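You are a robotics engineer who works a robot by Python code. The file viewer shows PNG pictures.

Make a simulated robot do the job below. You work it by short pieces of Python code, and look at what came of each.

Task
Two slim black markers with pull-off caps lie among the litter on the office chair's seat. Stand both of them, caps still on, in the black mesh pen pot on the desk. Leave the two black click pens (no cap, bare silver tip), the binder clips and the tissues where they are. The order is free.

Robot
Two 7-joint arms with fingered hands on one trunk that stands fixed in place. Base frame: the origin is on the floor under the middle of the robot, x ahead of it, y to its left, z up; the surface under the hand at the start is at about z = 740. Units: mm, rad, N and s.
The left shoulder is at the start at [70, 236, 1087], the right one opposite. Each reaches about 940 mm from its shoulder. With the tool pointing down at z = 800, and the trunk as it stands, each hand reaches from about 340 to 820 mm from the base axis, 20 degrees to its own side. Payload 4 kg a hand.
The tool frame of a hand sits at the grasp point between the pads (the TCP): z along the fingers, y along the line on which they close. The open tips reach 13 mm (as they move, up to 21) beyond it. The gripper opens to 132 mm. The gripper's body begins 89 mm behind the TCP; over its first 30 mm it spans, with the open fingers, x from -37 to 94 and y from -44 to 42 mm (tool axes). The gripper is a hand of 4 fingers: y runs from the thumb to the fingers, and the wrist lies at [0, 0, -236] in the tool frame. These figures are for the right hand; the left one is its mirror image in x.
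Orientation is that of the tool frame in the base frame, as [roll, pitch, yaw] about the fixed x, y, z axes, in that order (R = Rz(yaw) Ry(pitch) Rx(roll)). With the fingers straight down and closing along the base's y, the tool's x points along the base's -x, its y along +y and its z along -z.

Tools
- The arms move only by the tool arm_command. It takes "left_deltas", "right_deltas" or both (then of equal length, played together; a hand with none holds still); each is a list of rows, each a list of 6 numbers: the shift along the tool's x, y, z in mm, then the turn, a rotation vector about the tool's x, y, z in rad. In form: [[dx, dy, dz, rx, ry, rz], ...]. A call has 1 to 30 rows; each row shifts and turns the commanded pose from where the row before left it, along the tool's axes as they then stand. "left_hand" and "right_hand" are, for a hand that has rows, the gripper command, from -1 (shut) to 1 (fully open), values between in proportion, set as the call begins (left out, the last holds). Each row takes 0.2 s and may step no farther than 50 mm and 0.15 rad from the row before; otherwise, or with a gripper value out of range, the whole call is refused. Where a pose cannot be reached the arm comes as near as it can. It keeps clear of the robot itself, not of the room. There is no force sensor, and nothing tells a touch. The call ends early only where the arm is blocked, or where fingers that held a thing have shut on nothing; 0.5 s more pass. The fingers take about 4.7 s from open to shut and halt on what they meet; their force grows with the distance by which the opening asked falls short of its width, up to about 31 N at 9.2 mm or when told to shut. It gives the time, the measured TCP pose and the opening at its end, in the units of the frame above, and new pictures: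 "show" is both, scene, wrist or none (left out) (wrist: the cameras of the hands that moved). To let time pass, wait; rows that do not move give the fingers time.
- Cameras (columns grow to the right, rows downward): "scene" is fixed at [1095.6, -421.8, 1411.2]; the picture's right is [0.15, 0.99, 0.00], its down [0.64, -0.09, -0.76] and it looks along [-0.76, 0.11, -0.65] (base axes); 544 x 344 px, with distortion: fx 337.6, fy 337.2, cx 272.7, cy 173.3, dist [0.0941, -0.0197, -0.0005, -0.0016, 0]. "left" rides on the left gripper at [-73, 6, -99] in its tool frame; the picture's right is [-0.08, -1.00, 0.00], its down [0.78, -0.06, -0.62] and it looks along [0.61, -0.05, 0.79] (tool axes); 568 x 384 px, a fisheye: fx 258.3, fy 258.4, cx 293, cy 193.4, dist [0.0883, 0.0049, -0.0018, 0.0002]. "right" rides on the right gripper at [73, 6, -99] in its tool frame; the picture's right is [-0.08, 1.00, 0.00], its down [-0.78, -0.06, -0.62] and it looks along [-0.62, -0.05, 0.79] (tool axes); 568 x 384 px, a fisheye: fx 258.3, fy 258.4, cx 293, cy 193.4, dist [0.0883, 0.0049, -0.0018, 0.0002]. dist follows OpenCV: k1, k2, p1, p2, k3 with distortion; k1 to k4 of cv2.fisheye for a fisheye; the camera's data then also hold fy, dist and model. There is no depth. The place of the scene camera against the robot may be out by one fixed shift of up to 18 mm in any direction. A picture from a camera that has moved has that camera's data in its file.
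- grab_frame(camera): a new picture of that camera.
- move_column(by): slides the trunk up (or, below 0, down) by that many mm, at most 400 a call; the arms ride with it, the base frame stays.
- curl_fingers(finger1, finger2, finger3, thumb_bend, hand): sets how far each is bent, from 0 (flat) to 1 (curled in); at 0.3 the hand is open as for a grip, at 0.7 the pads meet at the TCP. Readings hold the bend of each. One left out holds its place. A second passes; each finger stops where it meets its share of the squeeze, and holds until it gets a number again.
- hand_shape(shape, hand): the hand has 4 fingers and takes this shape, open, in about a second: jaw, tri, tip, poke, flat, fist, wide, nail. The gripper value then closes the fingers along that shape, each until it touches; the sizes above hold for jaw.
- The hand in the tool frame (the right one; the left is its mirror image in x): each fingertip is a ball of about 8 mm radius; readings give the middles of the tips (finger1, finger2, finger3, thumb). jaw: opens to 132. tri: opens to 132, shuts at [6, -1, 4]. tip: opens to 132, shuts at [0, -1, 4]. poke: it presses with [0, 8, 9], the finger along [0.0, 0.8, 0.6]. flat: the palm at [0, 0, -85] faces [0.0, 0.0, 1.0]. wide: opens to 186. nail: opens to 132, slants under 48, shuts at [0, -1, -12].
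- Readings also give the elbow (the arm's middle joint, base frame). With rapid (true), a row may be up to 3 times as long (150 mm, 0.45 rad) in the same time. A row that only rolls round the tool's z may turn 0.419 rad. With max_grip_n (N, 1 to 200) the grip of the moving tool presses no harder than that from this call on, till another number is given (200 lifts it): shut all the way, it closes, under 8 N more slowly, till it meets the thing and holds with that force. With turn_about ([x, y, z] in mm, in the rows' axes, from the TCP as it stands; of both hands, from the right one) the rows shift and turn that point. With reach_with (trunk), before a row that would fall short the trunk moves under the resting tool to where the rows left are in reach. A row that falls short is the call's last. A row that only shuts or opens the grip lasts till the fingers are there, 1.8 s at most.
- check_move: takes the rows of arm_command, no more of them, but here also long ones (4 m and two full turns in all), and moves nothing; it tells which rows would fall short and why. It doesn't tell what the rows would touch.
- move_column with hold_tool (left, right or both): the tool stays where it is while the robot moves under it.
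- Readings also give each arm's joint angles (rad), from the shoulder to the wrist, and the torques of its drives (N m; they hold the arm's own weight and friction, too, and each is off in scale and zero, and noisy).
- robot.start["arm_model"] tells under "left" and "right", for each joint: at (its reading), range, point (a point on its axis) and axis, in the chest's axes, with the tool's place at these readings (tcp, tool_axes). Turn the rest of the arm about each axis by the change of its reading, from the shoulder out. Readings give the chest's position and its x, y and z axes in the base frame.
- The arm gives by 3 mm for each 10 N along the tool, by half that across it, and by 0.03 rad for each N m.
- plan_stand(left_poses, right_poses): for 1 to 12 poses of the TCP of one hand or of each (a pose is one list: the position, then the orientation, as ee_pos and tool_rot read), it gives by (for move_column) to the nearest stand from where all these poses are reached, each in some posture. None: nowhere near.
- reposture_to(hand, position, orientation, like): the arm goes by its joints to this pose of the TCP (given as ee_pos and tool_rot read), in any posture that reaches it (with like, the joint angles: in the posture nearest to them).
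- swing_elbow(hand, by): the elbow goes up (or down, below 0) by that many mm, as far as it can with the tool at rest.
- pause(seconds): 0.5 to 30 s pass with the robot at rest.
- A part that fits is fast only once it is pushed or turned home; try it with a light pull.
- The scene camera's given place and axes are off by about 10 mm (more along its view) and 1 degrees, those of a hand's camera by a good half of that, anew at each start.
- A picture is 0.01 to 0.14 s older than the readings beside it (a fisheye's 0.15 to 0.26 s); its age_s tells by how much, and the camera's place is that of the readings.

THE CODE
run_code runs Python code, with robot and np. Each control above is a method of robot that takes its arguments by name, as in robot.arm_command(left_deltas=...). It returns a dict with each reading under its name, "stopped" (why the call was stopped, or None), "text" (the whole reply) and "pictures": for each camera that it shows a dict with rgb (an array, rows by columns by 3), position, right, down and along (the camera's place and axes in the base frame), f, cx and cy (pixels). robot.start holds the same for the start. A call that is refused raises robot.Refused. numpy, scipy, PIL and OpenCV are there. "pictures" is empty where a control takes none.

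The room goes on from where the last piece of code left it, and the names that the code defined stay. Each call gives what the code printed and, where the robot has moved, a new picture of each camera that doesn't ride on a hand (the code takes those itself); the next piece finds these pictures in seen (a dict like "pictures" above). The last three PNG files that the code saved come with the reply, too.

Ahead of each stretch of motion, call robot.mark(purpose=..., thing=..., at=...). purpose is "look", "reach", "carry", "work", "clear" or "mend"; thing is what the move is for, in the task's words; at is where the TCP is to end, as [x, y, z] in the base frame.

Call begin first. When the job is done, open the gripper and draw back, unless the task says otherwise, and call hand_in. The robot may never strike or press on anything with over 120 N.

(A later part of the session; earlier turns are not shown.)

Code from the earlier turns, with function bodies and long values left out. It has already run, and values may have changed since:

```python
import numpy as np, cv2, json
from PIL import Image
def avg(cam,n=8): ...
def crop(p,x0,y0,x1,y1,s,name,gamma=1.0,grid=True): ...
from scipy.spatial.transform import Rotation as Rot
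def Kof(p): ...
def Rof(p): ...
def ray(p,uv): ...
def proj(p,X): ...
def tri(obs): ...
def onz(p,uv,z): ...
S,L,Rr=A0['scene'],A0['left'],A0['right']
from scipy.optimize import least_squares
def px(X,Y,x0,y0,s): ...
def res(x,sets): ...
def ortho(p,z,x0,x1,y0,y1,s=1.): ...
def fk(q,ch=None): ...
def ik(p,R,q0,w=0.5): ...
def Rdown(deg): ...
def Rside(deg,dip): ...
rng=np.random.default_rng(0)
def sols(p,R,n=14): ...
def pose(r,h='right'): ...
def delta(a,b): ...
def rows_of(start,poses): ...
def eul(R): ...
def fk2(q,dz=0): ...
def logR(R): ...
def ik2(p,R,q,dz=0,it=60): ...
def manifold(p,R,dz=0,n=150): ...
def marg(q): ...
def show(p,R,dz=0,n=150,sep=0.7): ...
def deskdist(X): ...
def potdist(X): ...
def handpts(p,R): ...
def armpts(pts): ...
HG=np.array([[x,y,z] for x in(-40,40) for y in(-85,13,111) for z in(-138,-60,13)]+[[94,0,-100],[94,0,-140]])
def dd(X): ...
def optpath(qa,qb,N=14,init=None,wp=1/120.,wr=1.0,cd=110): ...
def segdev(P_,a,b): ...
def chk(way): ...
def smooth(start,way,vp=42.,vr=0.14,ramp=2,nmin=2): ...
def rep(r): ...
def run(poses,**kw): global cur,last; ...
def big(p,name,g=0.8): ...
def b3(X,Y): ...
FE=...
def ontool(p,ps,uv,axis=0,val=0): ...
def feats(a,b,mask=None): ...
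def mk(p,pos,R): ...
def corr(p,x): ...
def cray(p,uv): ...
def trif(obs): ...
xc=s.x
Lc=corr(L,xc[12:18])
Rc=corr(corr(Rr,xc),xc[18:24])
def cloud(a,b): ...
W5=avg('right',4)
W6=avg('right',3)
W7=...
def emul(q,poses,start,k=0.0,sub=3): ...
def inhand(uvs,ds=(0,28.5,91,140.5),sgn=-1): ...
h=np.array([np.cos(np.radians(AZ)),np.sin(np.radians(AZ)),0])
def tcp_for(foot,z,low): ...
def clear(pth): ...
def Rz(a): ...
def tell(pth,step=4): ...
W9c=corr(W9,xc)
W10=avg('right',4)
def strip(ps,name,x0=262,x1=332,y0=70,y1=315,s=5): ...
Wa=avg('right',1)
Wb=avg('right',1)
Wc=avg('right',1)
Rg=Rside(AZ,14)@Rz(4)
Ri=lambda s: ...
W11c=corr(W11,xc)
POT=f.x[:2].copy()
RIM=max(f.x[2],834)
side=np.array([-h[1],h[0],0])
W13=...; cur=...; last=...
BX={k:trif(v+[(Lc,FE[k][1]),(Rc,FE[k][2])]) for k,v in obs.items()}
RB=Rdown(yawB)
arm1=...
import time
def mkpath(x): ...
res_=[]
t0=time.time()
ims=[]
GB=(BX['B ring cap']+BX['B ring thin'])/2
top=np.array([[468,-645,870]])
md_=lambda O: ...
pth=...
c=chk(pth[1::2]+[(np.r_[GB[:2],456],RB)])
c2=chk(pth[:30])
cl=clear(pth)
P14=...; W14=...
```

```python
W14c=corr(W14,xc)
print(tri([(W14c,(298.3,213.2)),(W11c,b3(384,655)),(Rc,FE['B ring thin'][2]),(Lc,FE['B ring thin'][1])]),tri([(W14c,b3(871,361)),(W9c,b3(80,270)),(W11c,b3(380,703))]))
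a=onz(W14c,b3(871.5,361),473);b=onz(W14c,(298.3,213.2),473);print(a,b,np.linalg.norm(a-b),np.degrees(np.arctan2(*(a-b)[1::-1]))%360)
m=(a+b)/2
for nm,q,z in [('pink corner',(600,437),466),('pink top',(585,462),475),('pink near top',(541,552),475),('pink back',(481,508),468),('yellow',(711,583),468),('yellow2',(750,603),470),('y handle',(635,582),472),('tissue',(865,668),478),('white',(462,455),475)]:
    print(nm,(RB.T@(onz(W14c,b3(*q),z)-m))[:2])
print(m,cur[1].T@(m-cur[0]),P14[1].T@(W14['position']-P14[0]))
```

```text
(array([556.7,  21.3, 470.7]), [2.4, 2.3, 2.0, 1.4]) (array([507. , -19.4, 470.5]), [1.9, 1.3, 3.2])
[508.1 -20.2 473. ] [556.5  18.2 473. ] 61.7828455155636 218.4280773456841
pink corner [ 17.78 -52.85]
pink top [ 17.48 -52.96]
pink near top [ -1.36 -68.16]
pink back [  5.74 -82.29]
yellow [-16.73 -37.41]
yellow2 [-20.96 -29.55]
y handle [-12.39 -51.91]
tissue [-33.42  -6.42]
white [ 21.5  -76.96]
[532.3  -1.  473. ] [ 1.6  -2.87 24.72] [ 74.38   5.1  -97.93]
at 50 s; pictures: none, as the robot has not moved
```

```python
RB=Rdown(218.3);t=m+1.8*RB[:,1]+0.8*RB[:,0];t[2]=457.5;print(t)
r=run(smooth(cur,[(t,RB)],vp=9,ramp=2));W15=avg('right',4);P15=cur;big(W15,'a.png');strip([W5,W10,W15],'b.png',y0=30)
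```

```text
[530.56  -0.08 457.5 ]
t 52.2 stopped None 
 pos [532.3, 0.4, 460.8] rot [-3.139, 0.008, -2.477] w 23.0 
 q [0.895, -0.019, -1.328, 0.714, -1.133, -0.597, -0.157] elbow [343.6, -197.8, 877.0] chest [4.2, -0.4, 1088.3] 
 tips [[23.0, 101.9, -11.7], [0.4, 19.7, -12.1], [-22.4, 102.6, -11.9], [0.5, -20.4, -12.8]] 
 tq [14.27, -3.44, 5.07, 2.75, 0.09, -0.03, 0.04]
at 52 s; pictures: scene, a.png, b.png
```

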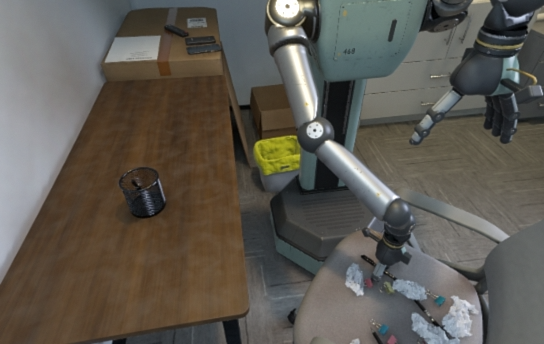

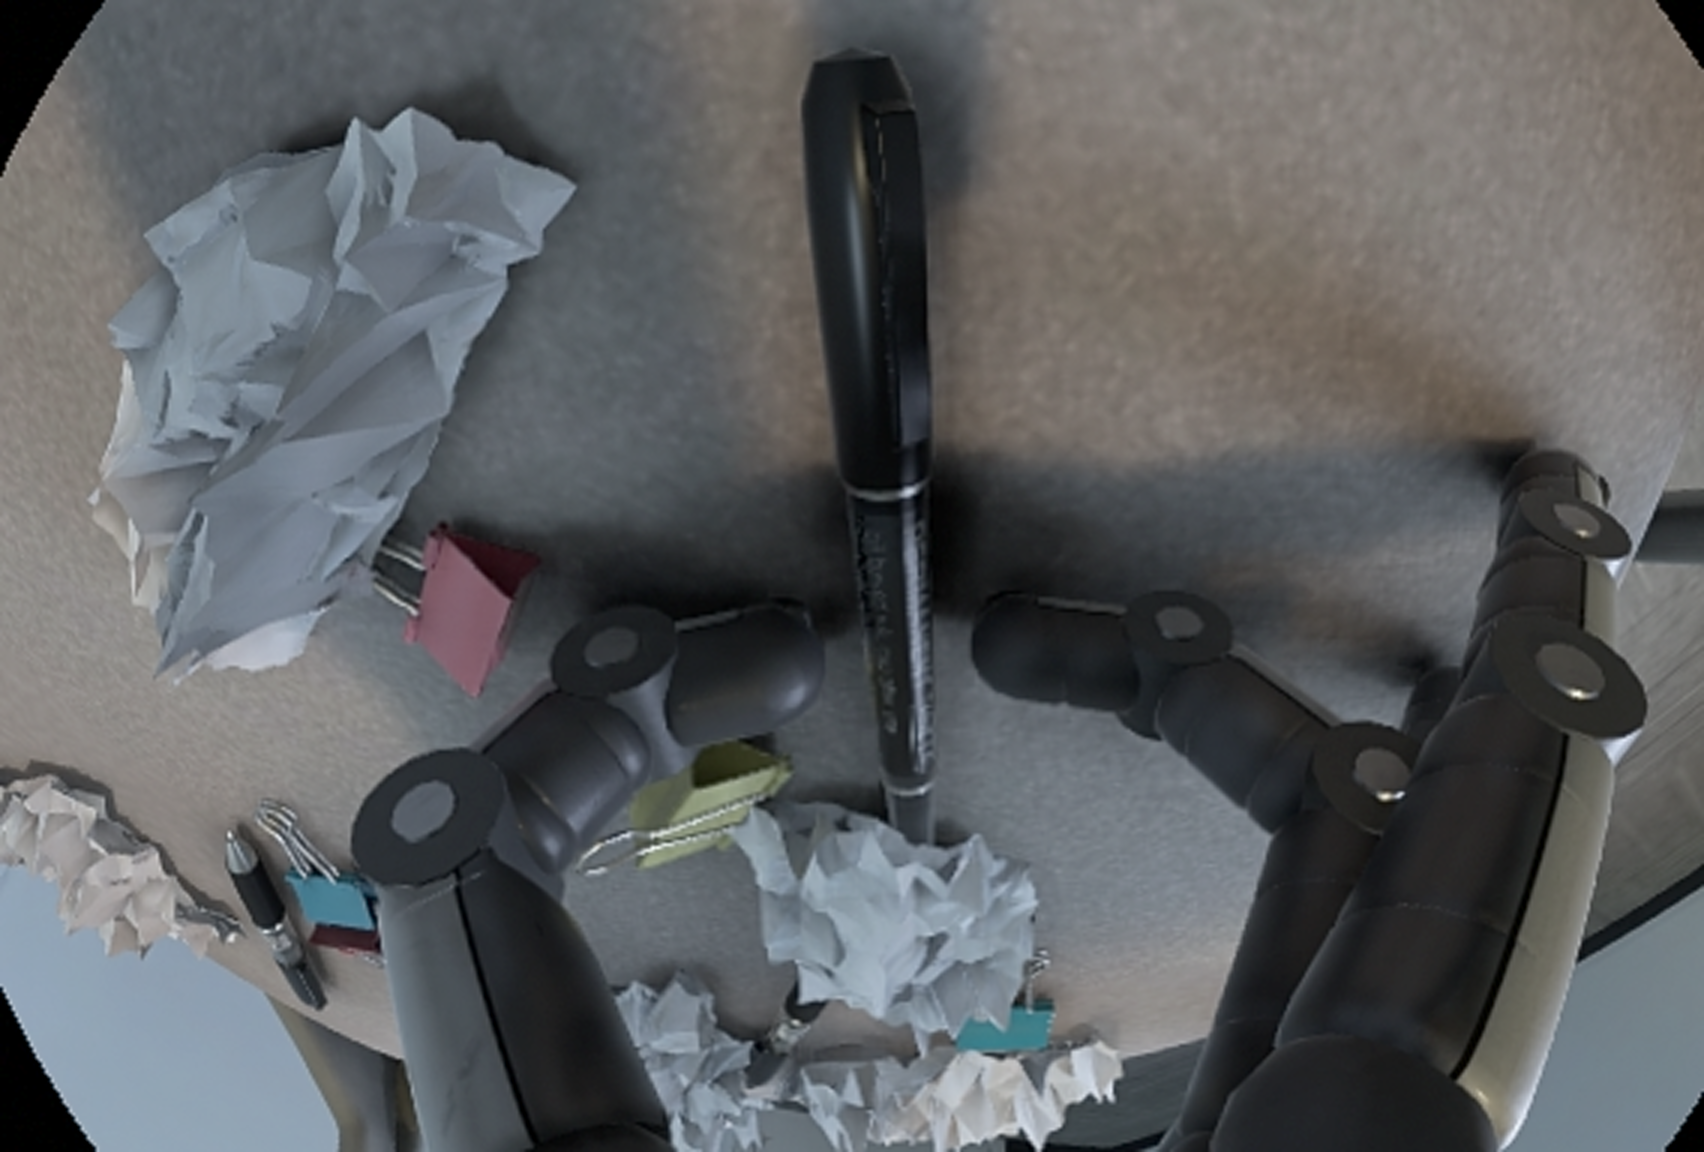

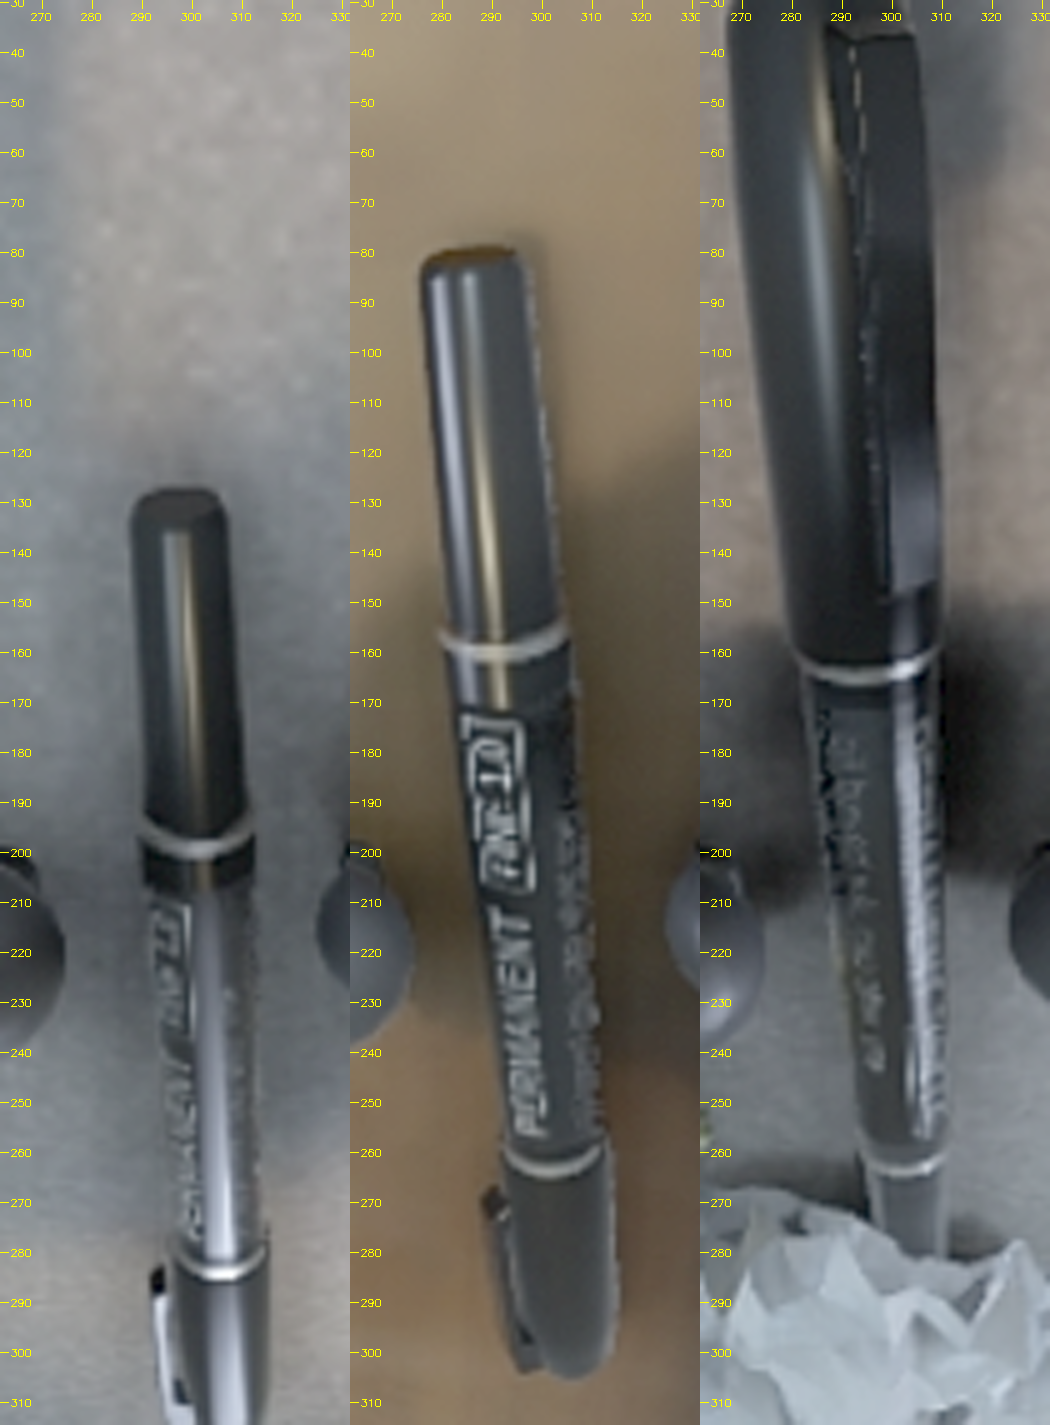

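```python
last=robot.arm_command(right_deltas=[[0,0,0.8,0,0,0],[0]*6,[0]*6,[0]*6,[0]*6],right_hand=-1,max_grip_n=5);rep(last);cur=pose(last)
W16=avg('right',3);big(W16,'a.png');strip([W6,Wa,W16],'b.png',x0=262,x1=332,y0=170,y1=270,s=8)
```

```text
t 54.3 stopped None 
 pos [530.7, 3.3, 460.3] rot [3.128, 0.006, -2.472] w 6.9 
 q [0.899, -0.026, -1.323, 0.695, -1.136, -0.579, -0.171] elbow [346.1, -195.6, 878.6] chest [4.1, -0.2, 1088.3] 
 tips [[23.0, 98.2, -9.4], [0.0, 8.6, -12.3], [-23.2, 99.8, -9.2], [-0.5, -14.2, -13.1]] 
 tq [14.48, -0.79, 3.53, 1.48, -0.1, -0.8, -0.09]
at 54 s; pictures: scene, a.png, b.png
```

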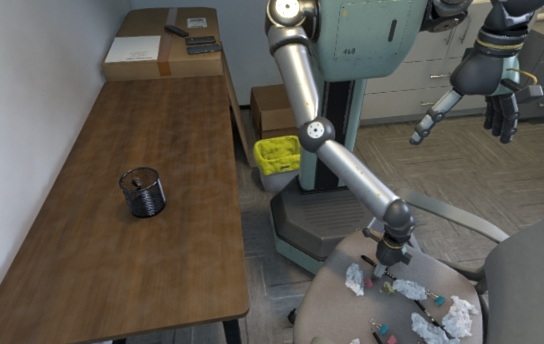

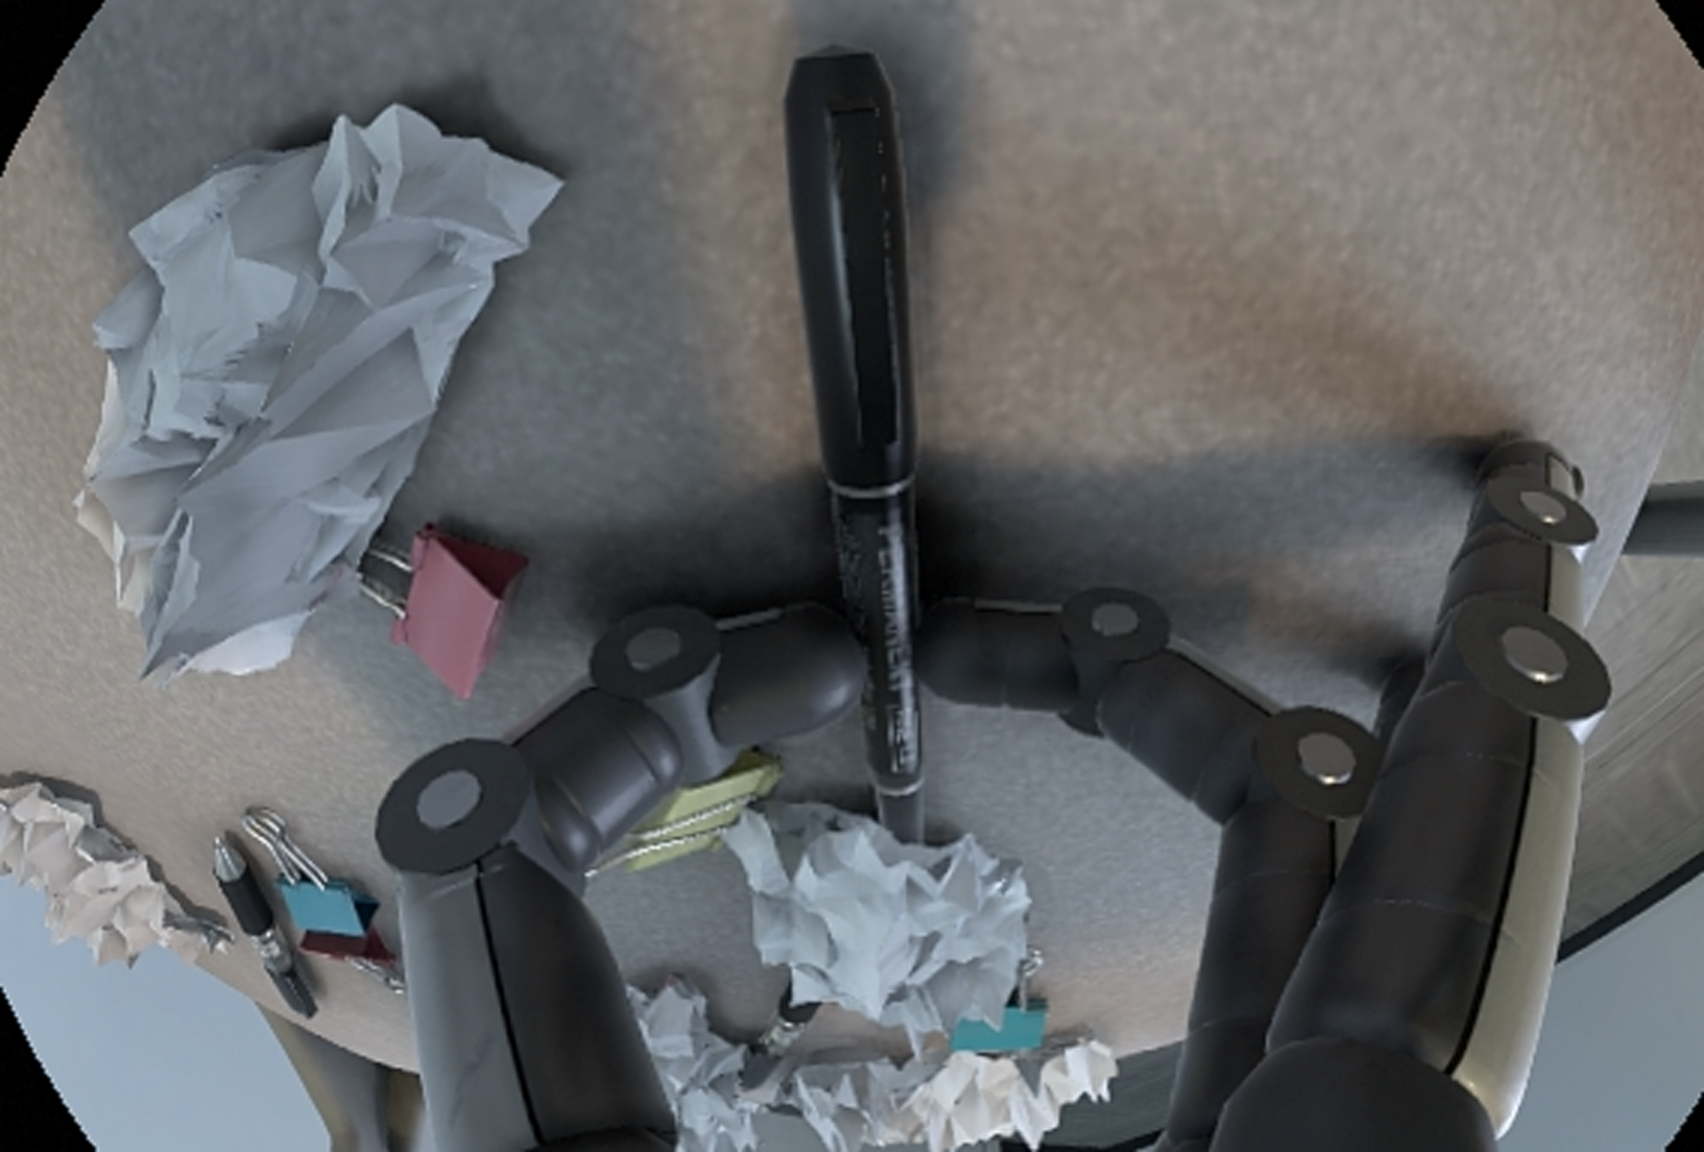

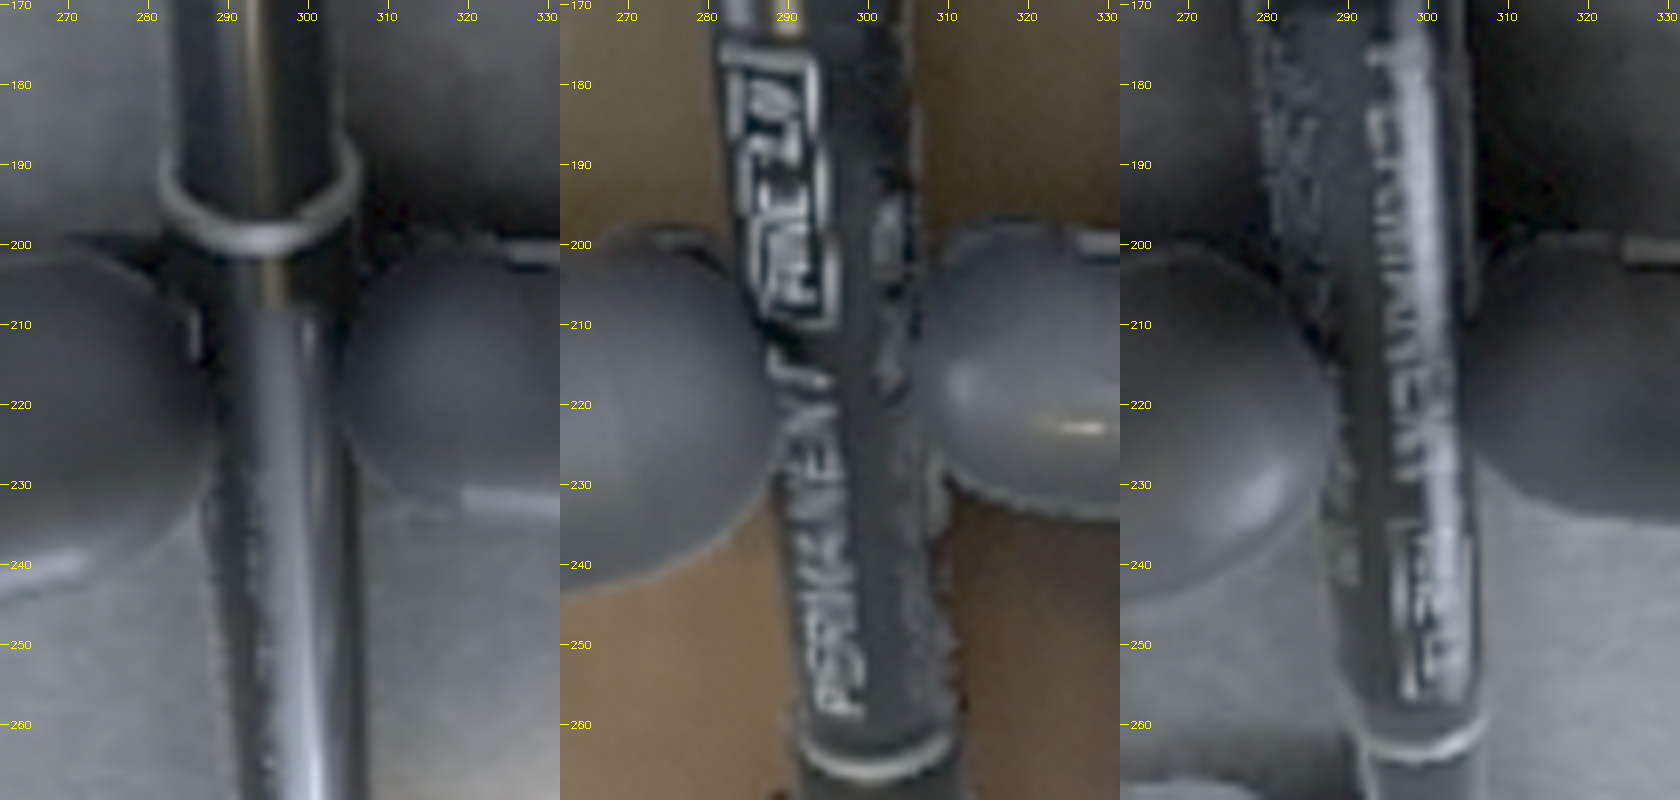

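```python
robot.mark(purpose='carry',thing='the second marker, out from under the tissue and to the pen pot',at=[420,-650,854])
Ry=lambda a:Rot.from_rotvec([0,a,0]).as_matrix()
rel_=[([0,1.5,-4],0.01),([2,3,-8],0.04),([7,3,-11],0.08),([14,3,-13],0.1),([22,3,-15],0.11),([28,3,-20],0.12),([31,3,-28],0.13),([32,3,-36],0.14),([32,3,-44],0.15)]
rows=rows_of((np.zeros(3),np.eye(3)),[(p,Ry(a)) for p,a in rel_])
last=robot.arm_command(right_deltas=rows);rep(last);cur=pose(last)
W17=avg('right',3);big(W17,'a.png');strip([W7,Wc,W17],'b.png',x0=262,x1=332,y0=170,y1=270,s=8)
S4=avg('scene',4);strip([S,S4],'c.png',x0=335,x1=480,y0=245,y1=344,s=6)
```

```text
t 56.6 stopped None 
 pos [504.4, -17.3, 500.1] rot [-3.141, -0.148, -2.477] w 5.1 
 q [0.942, -0.037, -1.274, 0.735, -1.415, -0.635, 0.005] elbow [352.7, -194.4, 892.0] chest [4.6, -0.0, 1087.2] 
 tips [[22.8, 87.2, 0.8], [0.5, 8.9, -11.6], [-23.3, 85.5, 0.4], [-0.5, -14.2, -13.1]] 
 tq [17.81, -5.2, 6.06, 3.22, -0.27, 0.11, -0.11]
at 57 s; pictures: scene, a.png, b.png, c.png
```

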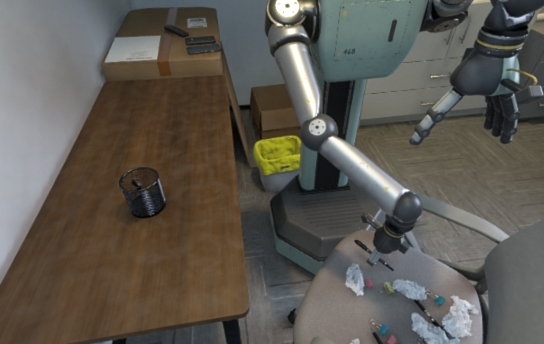

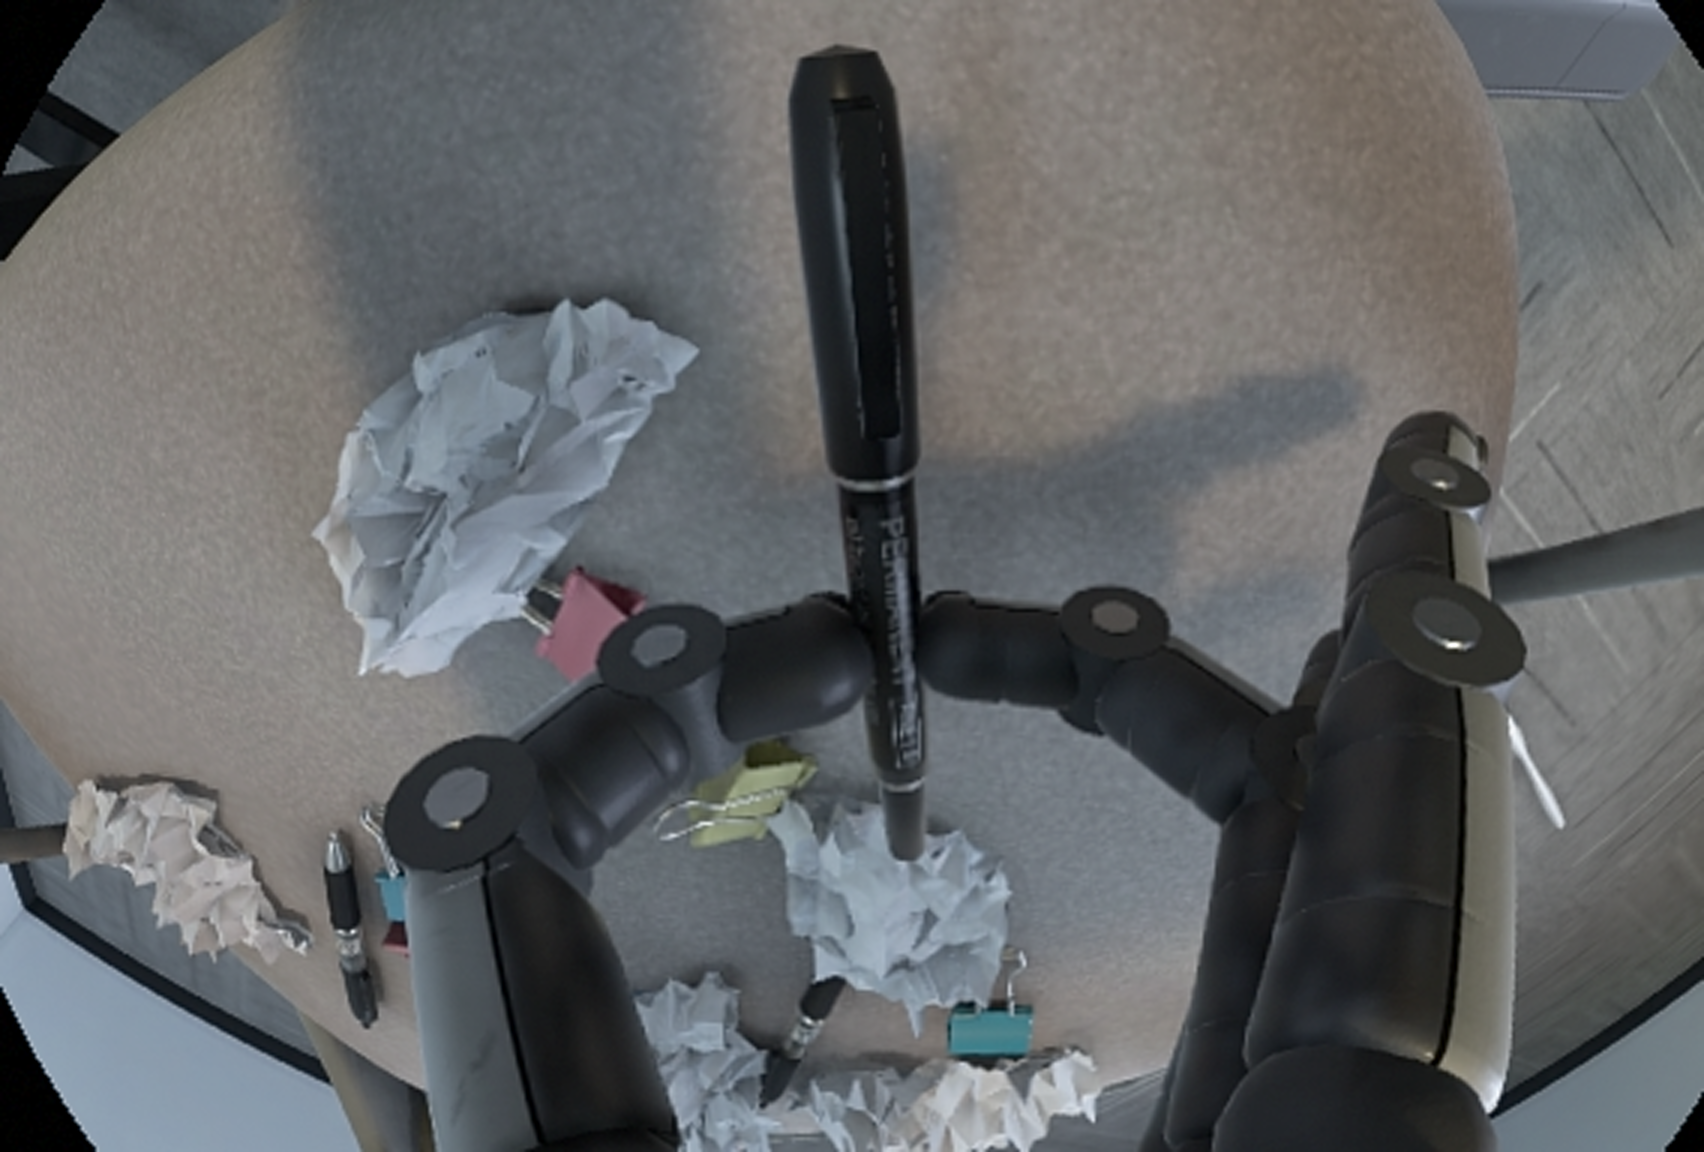

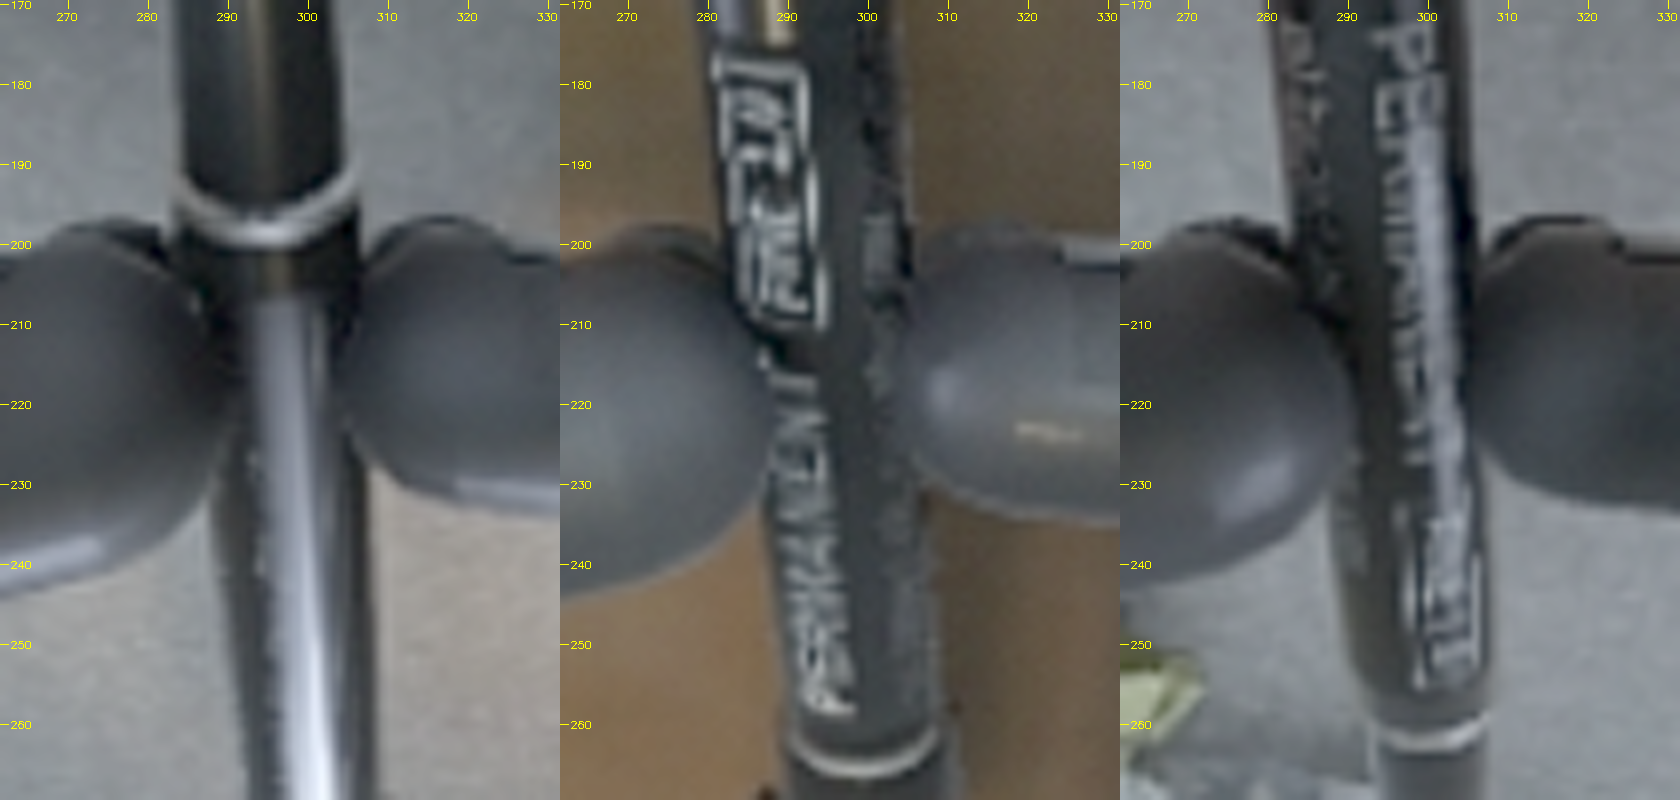

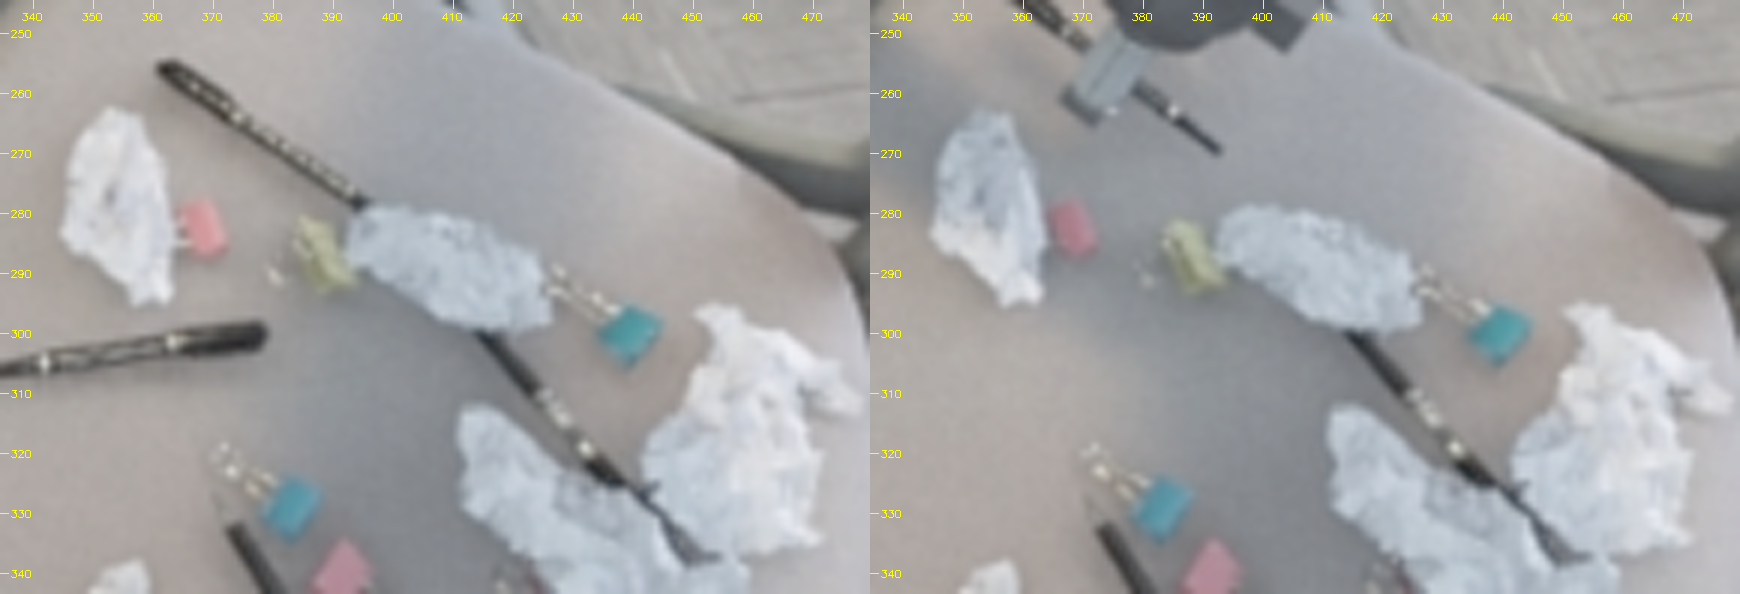

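```python
last=robot.pause(seconds=1.5);rep(last);cur=pose(last);W18=avg('right',3)
strip([W16,W17,W18],'a.png',x0=255,x1=335,y0=10,y1=295,s=4);strip([W17,W18],'b.png',x0=262,x1=332,y0=155,y1=275,s=9)
def shift(a,b,box):
    x0,y0,x1,y1=box;g=lambda p:cv2.cvtColor(p['rgb'],cv2.COLOR_RGB2GRAY).astype(np.float32)
    M=np.array([[1,0,x0],[0,1,y0]],np.float32)
    try: return cv2.findTransformECC(g(a)[y0:y1,x0:x1],g(b),M,cv2.MOTION_TRANSLATION,(3,100,1e-5),None,1)[1][:,2]-[x0,y0]
    except Exception as e: return None
for bx in [(282,155,303,200),(293,235,306,268)]: print(shift(W17,W18,bx),shift(Wb,Wc,bx))
MX,md=inhand([b3(840,48),b3(876,480),b3(903,781),b3(908,858)],ds=(0,48.2,110,138));print(MX,md)
```

```text
t 58.1 stopped None 
 pos [504.6, -17.0, 500.4] rot [-3.141, -0.148, -2.477] w 5.1 
 q [0.942, -0.037, -1.274, 0.733, -1.415, -0.634, 0.003] elbow [354.4, -192.0, 893.5] chest [4.6, -0.0, 1087.2] 
 tips [[22.8, 87.2, 0.8], [0.5, 8.9, -11.6], [-23.3, 85.5, 0.4], [-0.5, -14.2, -13.1]] 
 tq [17.2, -4.44, 6.01, 3.42, -0.23, -0.01, -0.02]
[-0.02 -0.03] [0.   0.01]
[-0.02  0.  ] [ 0.03 -0.05]
[-0.06  0.31  0.22 -0.28 -0.36 -0.62  0.18  0.24 -1.94]
[[ 79.88  -1.24 -16.01]
 [ 31.7   -1.38 -14.42]
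 [-30.06  -1.56 -12.38]
 [-58.05  -1.64 -11.46]] [-1.   -0.    0.03]
at 58 s; pictures: scene, a.png, b.png
```

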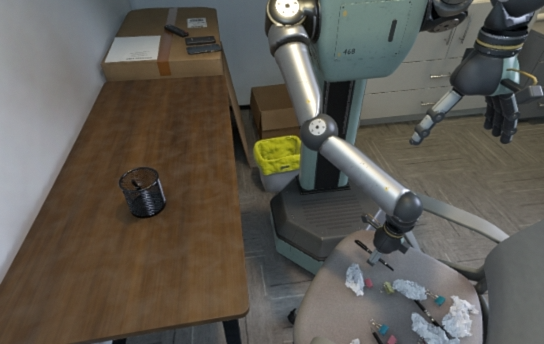

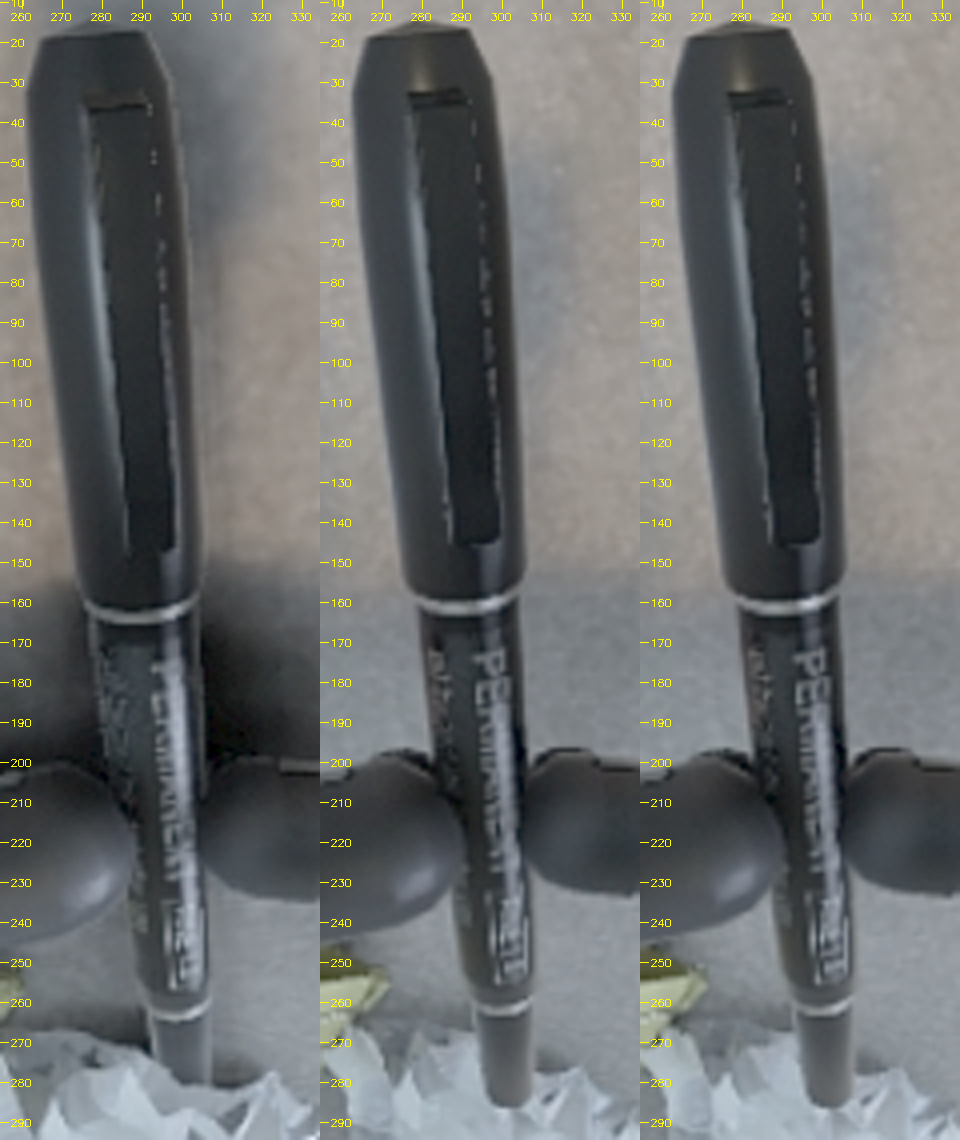

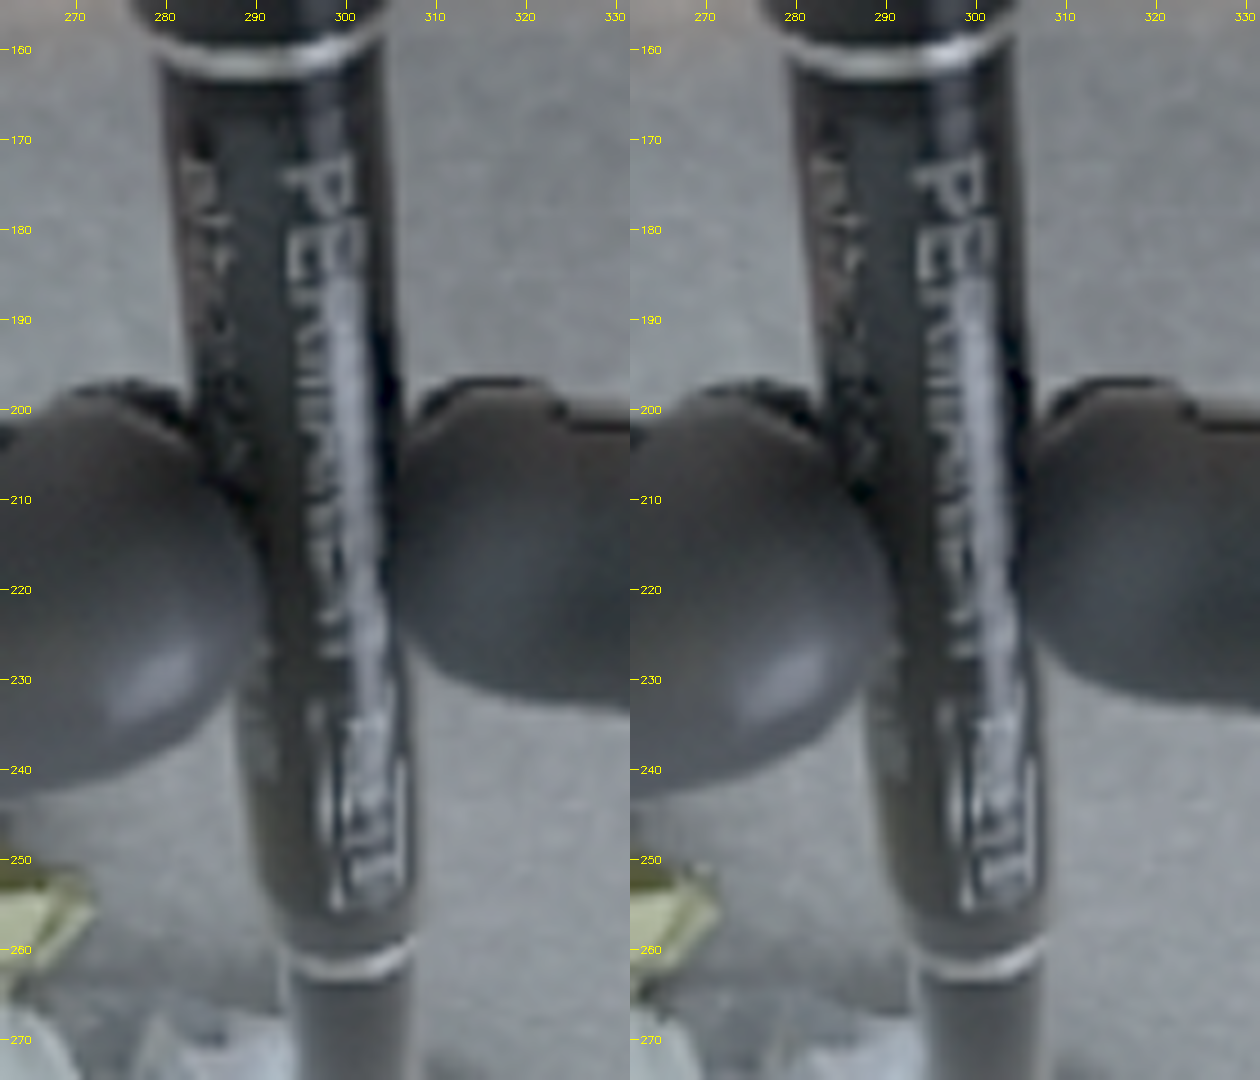

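```python
W13c=corr(W13,xc)
def fitline(p,uvs,ds,x0):
    def f(x):
        d=np.array([x[3],x[4],-1]);d=d/np.linalg.norm(d);X=x[:3]+np.outer(ds,d);return np.r_[(proj(p,X)-np.array(uvs)).ravel(),(X[-1,2]-745)/2]
    x=least_squares(f,x0).x;d=np.array([x[3],x[4],-1]);d=d/np.linalg.norm(d);return x[:3]+np.outer(ds,d)
AXX=fitline(W13c,[b3(961,390),b3(953,548),b3(937,795),b3(928,918)],(0,28,89.8,138),[465,-645,868,-0.5,0]);print(AXX,(AXX[:,:2]-POT)@np.array([h[:2],side[:2]]).T)
def mk2(x,vp=30,vr=0.07):
    Rg=Rside(x[0],14)@Rz(180);hv=np.r_[POT+[-15,18],RIM+32]-Rg@MX[0]
    return smooth(cur,[([x[1],-110,680],Rside(x[2],x[3])@Rz(180+x[4])),([x[5],-300,885],Rside(x[6],x[7])@Rz(180+x[8])),([x[9],-500,958],Rside(x[10],x[11])@Rz(180+x[8]/2)),(hv,Rg)],vp=vp,vr=vr,ramp=3)
def cost(x):
    p_=mk2(x,45,0.12);E=emul(last['right_joint angles'],p_,cur,0.0,sub=1);Qs=np.array([last['right_joint angles']]+[q for q,e in E])
    mg=np.array([marg(q) for q in Qs[4:]])
    return np.sum(np.diff(Qs,axis=0)**2)*len(p_)/10+10*np.maximum(0,0.3-mg).max()+20*max(e for q,e in E)+0.1*len(p_)+max(0,75-min(dd(HG@R.T+p).min() for p,R in p_))/20
lo_=np.array([5,510,0,35,-25,530,-10,10,-25,460,0,8]);hi_=np.array([30,600,45,70,25,660,40,45,25,570,35,30])
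best=(lo_+hi_)/2.;bc=cost(best);t0=time.time()
while time.time()-t0<45:
    x=np.clip(best+rng.normal(0,0.12,12)*(hi_-lo_)*(rng.random(12)<0.4),lo_,hi_);c=cost(x)
    if c<bc: best,bc=x,c
print(best,bc);pth=mk2(best);tell(pth,3);print(clear(pth))
```

```text
[[ 457.09 -653.2   874.9 ]
 [ 446.13 -652.91  849.14]
 [ 421.94 -652.29  792.27]
 [ 403.08 -651.8   747.92]] [[ 47.32 -13.2 ]
 [ 37.12  -9.18]
 [ 14.6   -0.32]
 [ -2.96   6.59]]
[  5.   600.    45.    35.    -6.66 551.68  37.19  26.92 -15.87 526.41  17.74  17.9 ] 5.348637115470854
42 every row is in reach
   [508. -17. 502.] [ 0.95 -0.02 -1.3   0.76 -1.4  -0.6   0.01] 0.0 desk 303.0 pot 512.0 elbow [ 360. -196.  892.] j5 [566. -28. 800.]
   [534. -20. 515.] [ 0.98  0.14 -1.38  1.03 -1.27 -0.54  0.04] 0.0 desk 298.0 pot 513.0 elbow [ 365. -252.  896.] j5 [553. -57. 818.]
   [558. -28. 537.] [ 0.98  0.33 -1.41  1.3  -1.07 -0.53 -0.  ] 0.0 desk 272.0 pot 490.0 elbow [ 357. -317.  901.] j5 [ 531. -107.  832.]
   [576. -42. 563.] [ 0.94  0.51 -1.4   1.5  -0.84 -0.53 -0.14] 0.0 desk 243.0 pot 463.0 elbow [ 334. -377.  903.] j5 [ 504. -163.  836.]
   [589. -60. 597.] [ 0.9   0.68 -1.39  1.65 -0.59 -0.47 -0.3 ] 0.0 desk 211.0 pot 434.0 elbow [ 303. -429.  910.] j5 [ 475. -218.  836.]
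   [598. -86. 641.] [ 0.85  0.84 -1.37  1.77 -0.36 -0.35 -0.46] 0.0 desk 175.0 pot 401.0 elbow [ 268. -474.  923.] j5 [ 446. -272.  839.]
   [ 597. -129.  708.] [ 0.84  1.04 -1.33  1.91 -0.24 -0.22 -0.56] 0.0 desk 128.0 pot 355.0 elbow [ 228. -518.  956.] j5 [ 419. -329.  871.]
   [ 583. -182.  777.] [ 0.88  1.25 -1.28  2.05 -0.26 -0.14 -0.54] 0.0 desk 103.0 pot 300.0 elbow [ 185. -555. 1006.] j5 [ 393. -379.  931.]
   [ 565. -242.  840.] [ 0.93  1.47 -1.23  2.15 -0.29 -0.04 -0.48] 0.0 desk 93.0 pot 242.0 elbow [ 131. -577. 1056.] j5 [ 360. -426.  991.]
   [ 550. -311.  891.] [ 0.95  1.69 -1.2   2.2  -0.23  0.07 -0.41] 0.0 desk 113.0 pot 183.0 elbow [  70. -583. 1103.] j5 [ 319. -473. 1032.]
   [ 541. -390.  930.] [ 0.97  1.87 -1.25  2.17 -0.1   0.16 -0.31] 0.0 desk 143.0 pot 135.0 elbow [  19. -575. 1136.] j5 [ 282. -518. 1052.]
   [ 532. -474.  956.] [ 1.01  1.98 -1.33  2.1   0.02  0.21 -0.19] 0.0 desk 158.0 pot 98.0 elbow [ -17. -565. 1152.] j5 [ 248. -561. 1058.]
   [ 500. -555.  957.] [ 1.05  2.08 -1.48  2.02  0.17  0.26 -0.09] 0.0 desk 153.0 pot 61.0 elbow [ -49. -553. 1161.] j5 [ 203. -600. 1043.]
   [ 445. -618.  948.] [ 1.09  2.19 -1.64  1.97  0.29  0.33 -0.03] 0.0 desk 140.0 pot 60.0 elbow [ -83. -536. 1165.] j5 [ 144. -627. 1025.]
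   [ 428. -635.  942.] [ 1.11  2.21 -1.7   1.95  0.33  0.35 -0.01] 0.0 desk 133.0 pot 60.0 elbow [ -92. -532. 1164.] j5 [ 126. -634. 1017.]
[ 91.  29. 127. 177.]
at 58 s; pictures: scene
```

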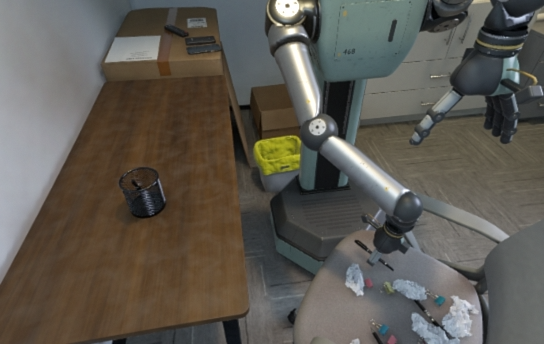

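```python
Rg=Rside(7,14)@Rz(180);footB=np.r_[POT+[-10,22],0]
hov=tcp_for(footB,RIM+30,MX[0]);rel=tcp_for(footB,RIM-56,MX[0]);print(hov,rel,Rg@-md)
w1=([595,-110,680],Rside(42,37)@Rz(174))
rest=[([552,-300,885],Rside(35,26)@Rz(168)),([505,-500,958],Rside(18,18)@Rz(174)),(hov,Rg)]
p1_=smooth(cur,[w1],vp=30,vr=0.09,ramp=2);p2_=smooth(p1_[-1],rest,vp=29,vr=0.07,ramp=3)
c=chk((p1_+p2_)[1::2]+[(hov,Rg),(rel,Rg)]);cl=clear(p1_+p2_)
Apts=np.linspace(AXX[0],AXX[2],10);dA=min(np.linalg.norm(np.vstack([np.linspace(MX[0],MX[3],14),[[94,0,-100],[94,0,-85]]])[:,None]@R.T+p-Apts[None],axis=2).min() for p,R in p2_)
print(len(p1_),len(p2_),c,cl,dA)
if c.startswith('every') and cl[0]>60 and cl[1]>20 and dA>30 and len(p2_)<=30:
    r=run(p1_);W19=avg('right',2);sh=[shift(W18,W19,bx) for bx in [(282,155,303,200),(293,235,306,268)]];print(sh)
    p2_=smooth(cur,rest,vp=29,vr=0.07,ramp=3);c=chk(p2_+[(rel,Rg)]);print(c)
    if not r['stopped'] and r['right_grip_width']>3.5 and c.startswith('every') and all(s is not None and np.abs(s).max()<1.5 for s in sh):
        r=run(p2_)
    W20=avg('right',2);strip([W18,W19,W20],'a.png',x0=255,x1=335,y0=10,y1=295,s=4);big(W20,'b.png');crop(avg('scene',3),90,90,210,230,8,'c.png',0.7)
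```

```text
[ 432.56 -629.5   940.22] [ 432.56 -629.5   854.22] [-0.27 -0.03 -0.96]
14 26 every row is in reach [100.  27. 138. 176.] 53.45522405443929
t 61.8 stopped None 
 pos [593.9, -111.6, 681.6] rot [-3.007, 0.921, -2.235] w 5.0 
 q [0.693, 0.932, -1.166, 1.887, -0.354, -0.365, -0.546] elbow [225.8, -496.9, 920.8] chest [4.1, -2.6, 1089.2] 
 tips [[22.8, 87.2, 0.8], [0.5, 8.9, -11.6], [-23.3, 85.5, 0.4], [-0.5, -14.2, -13.1]] 
 tq [11.85, 7.01, 10.96, 4.01, 1.28, 0.23, -0.04]
[array([-4.55,  0.5 ]), None]
every row is in reach
at 62 s; pictures: scene, a.png, b.png, c.png
```

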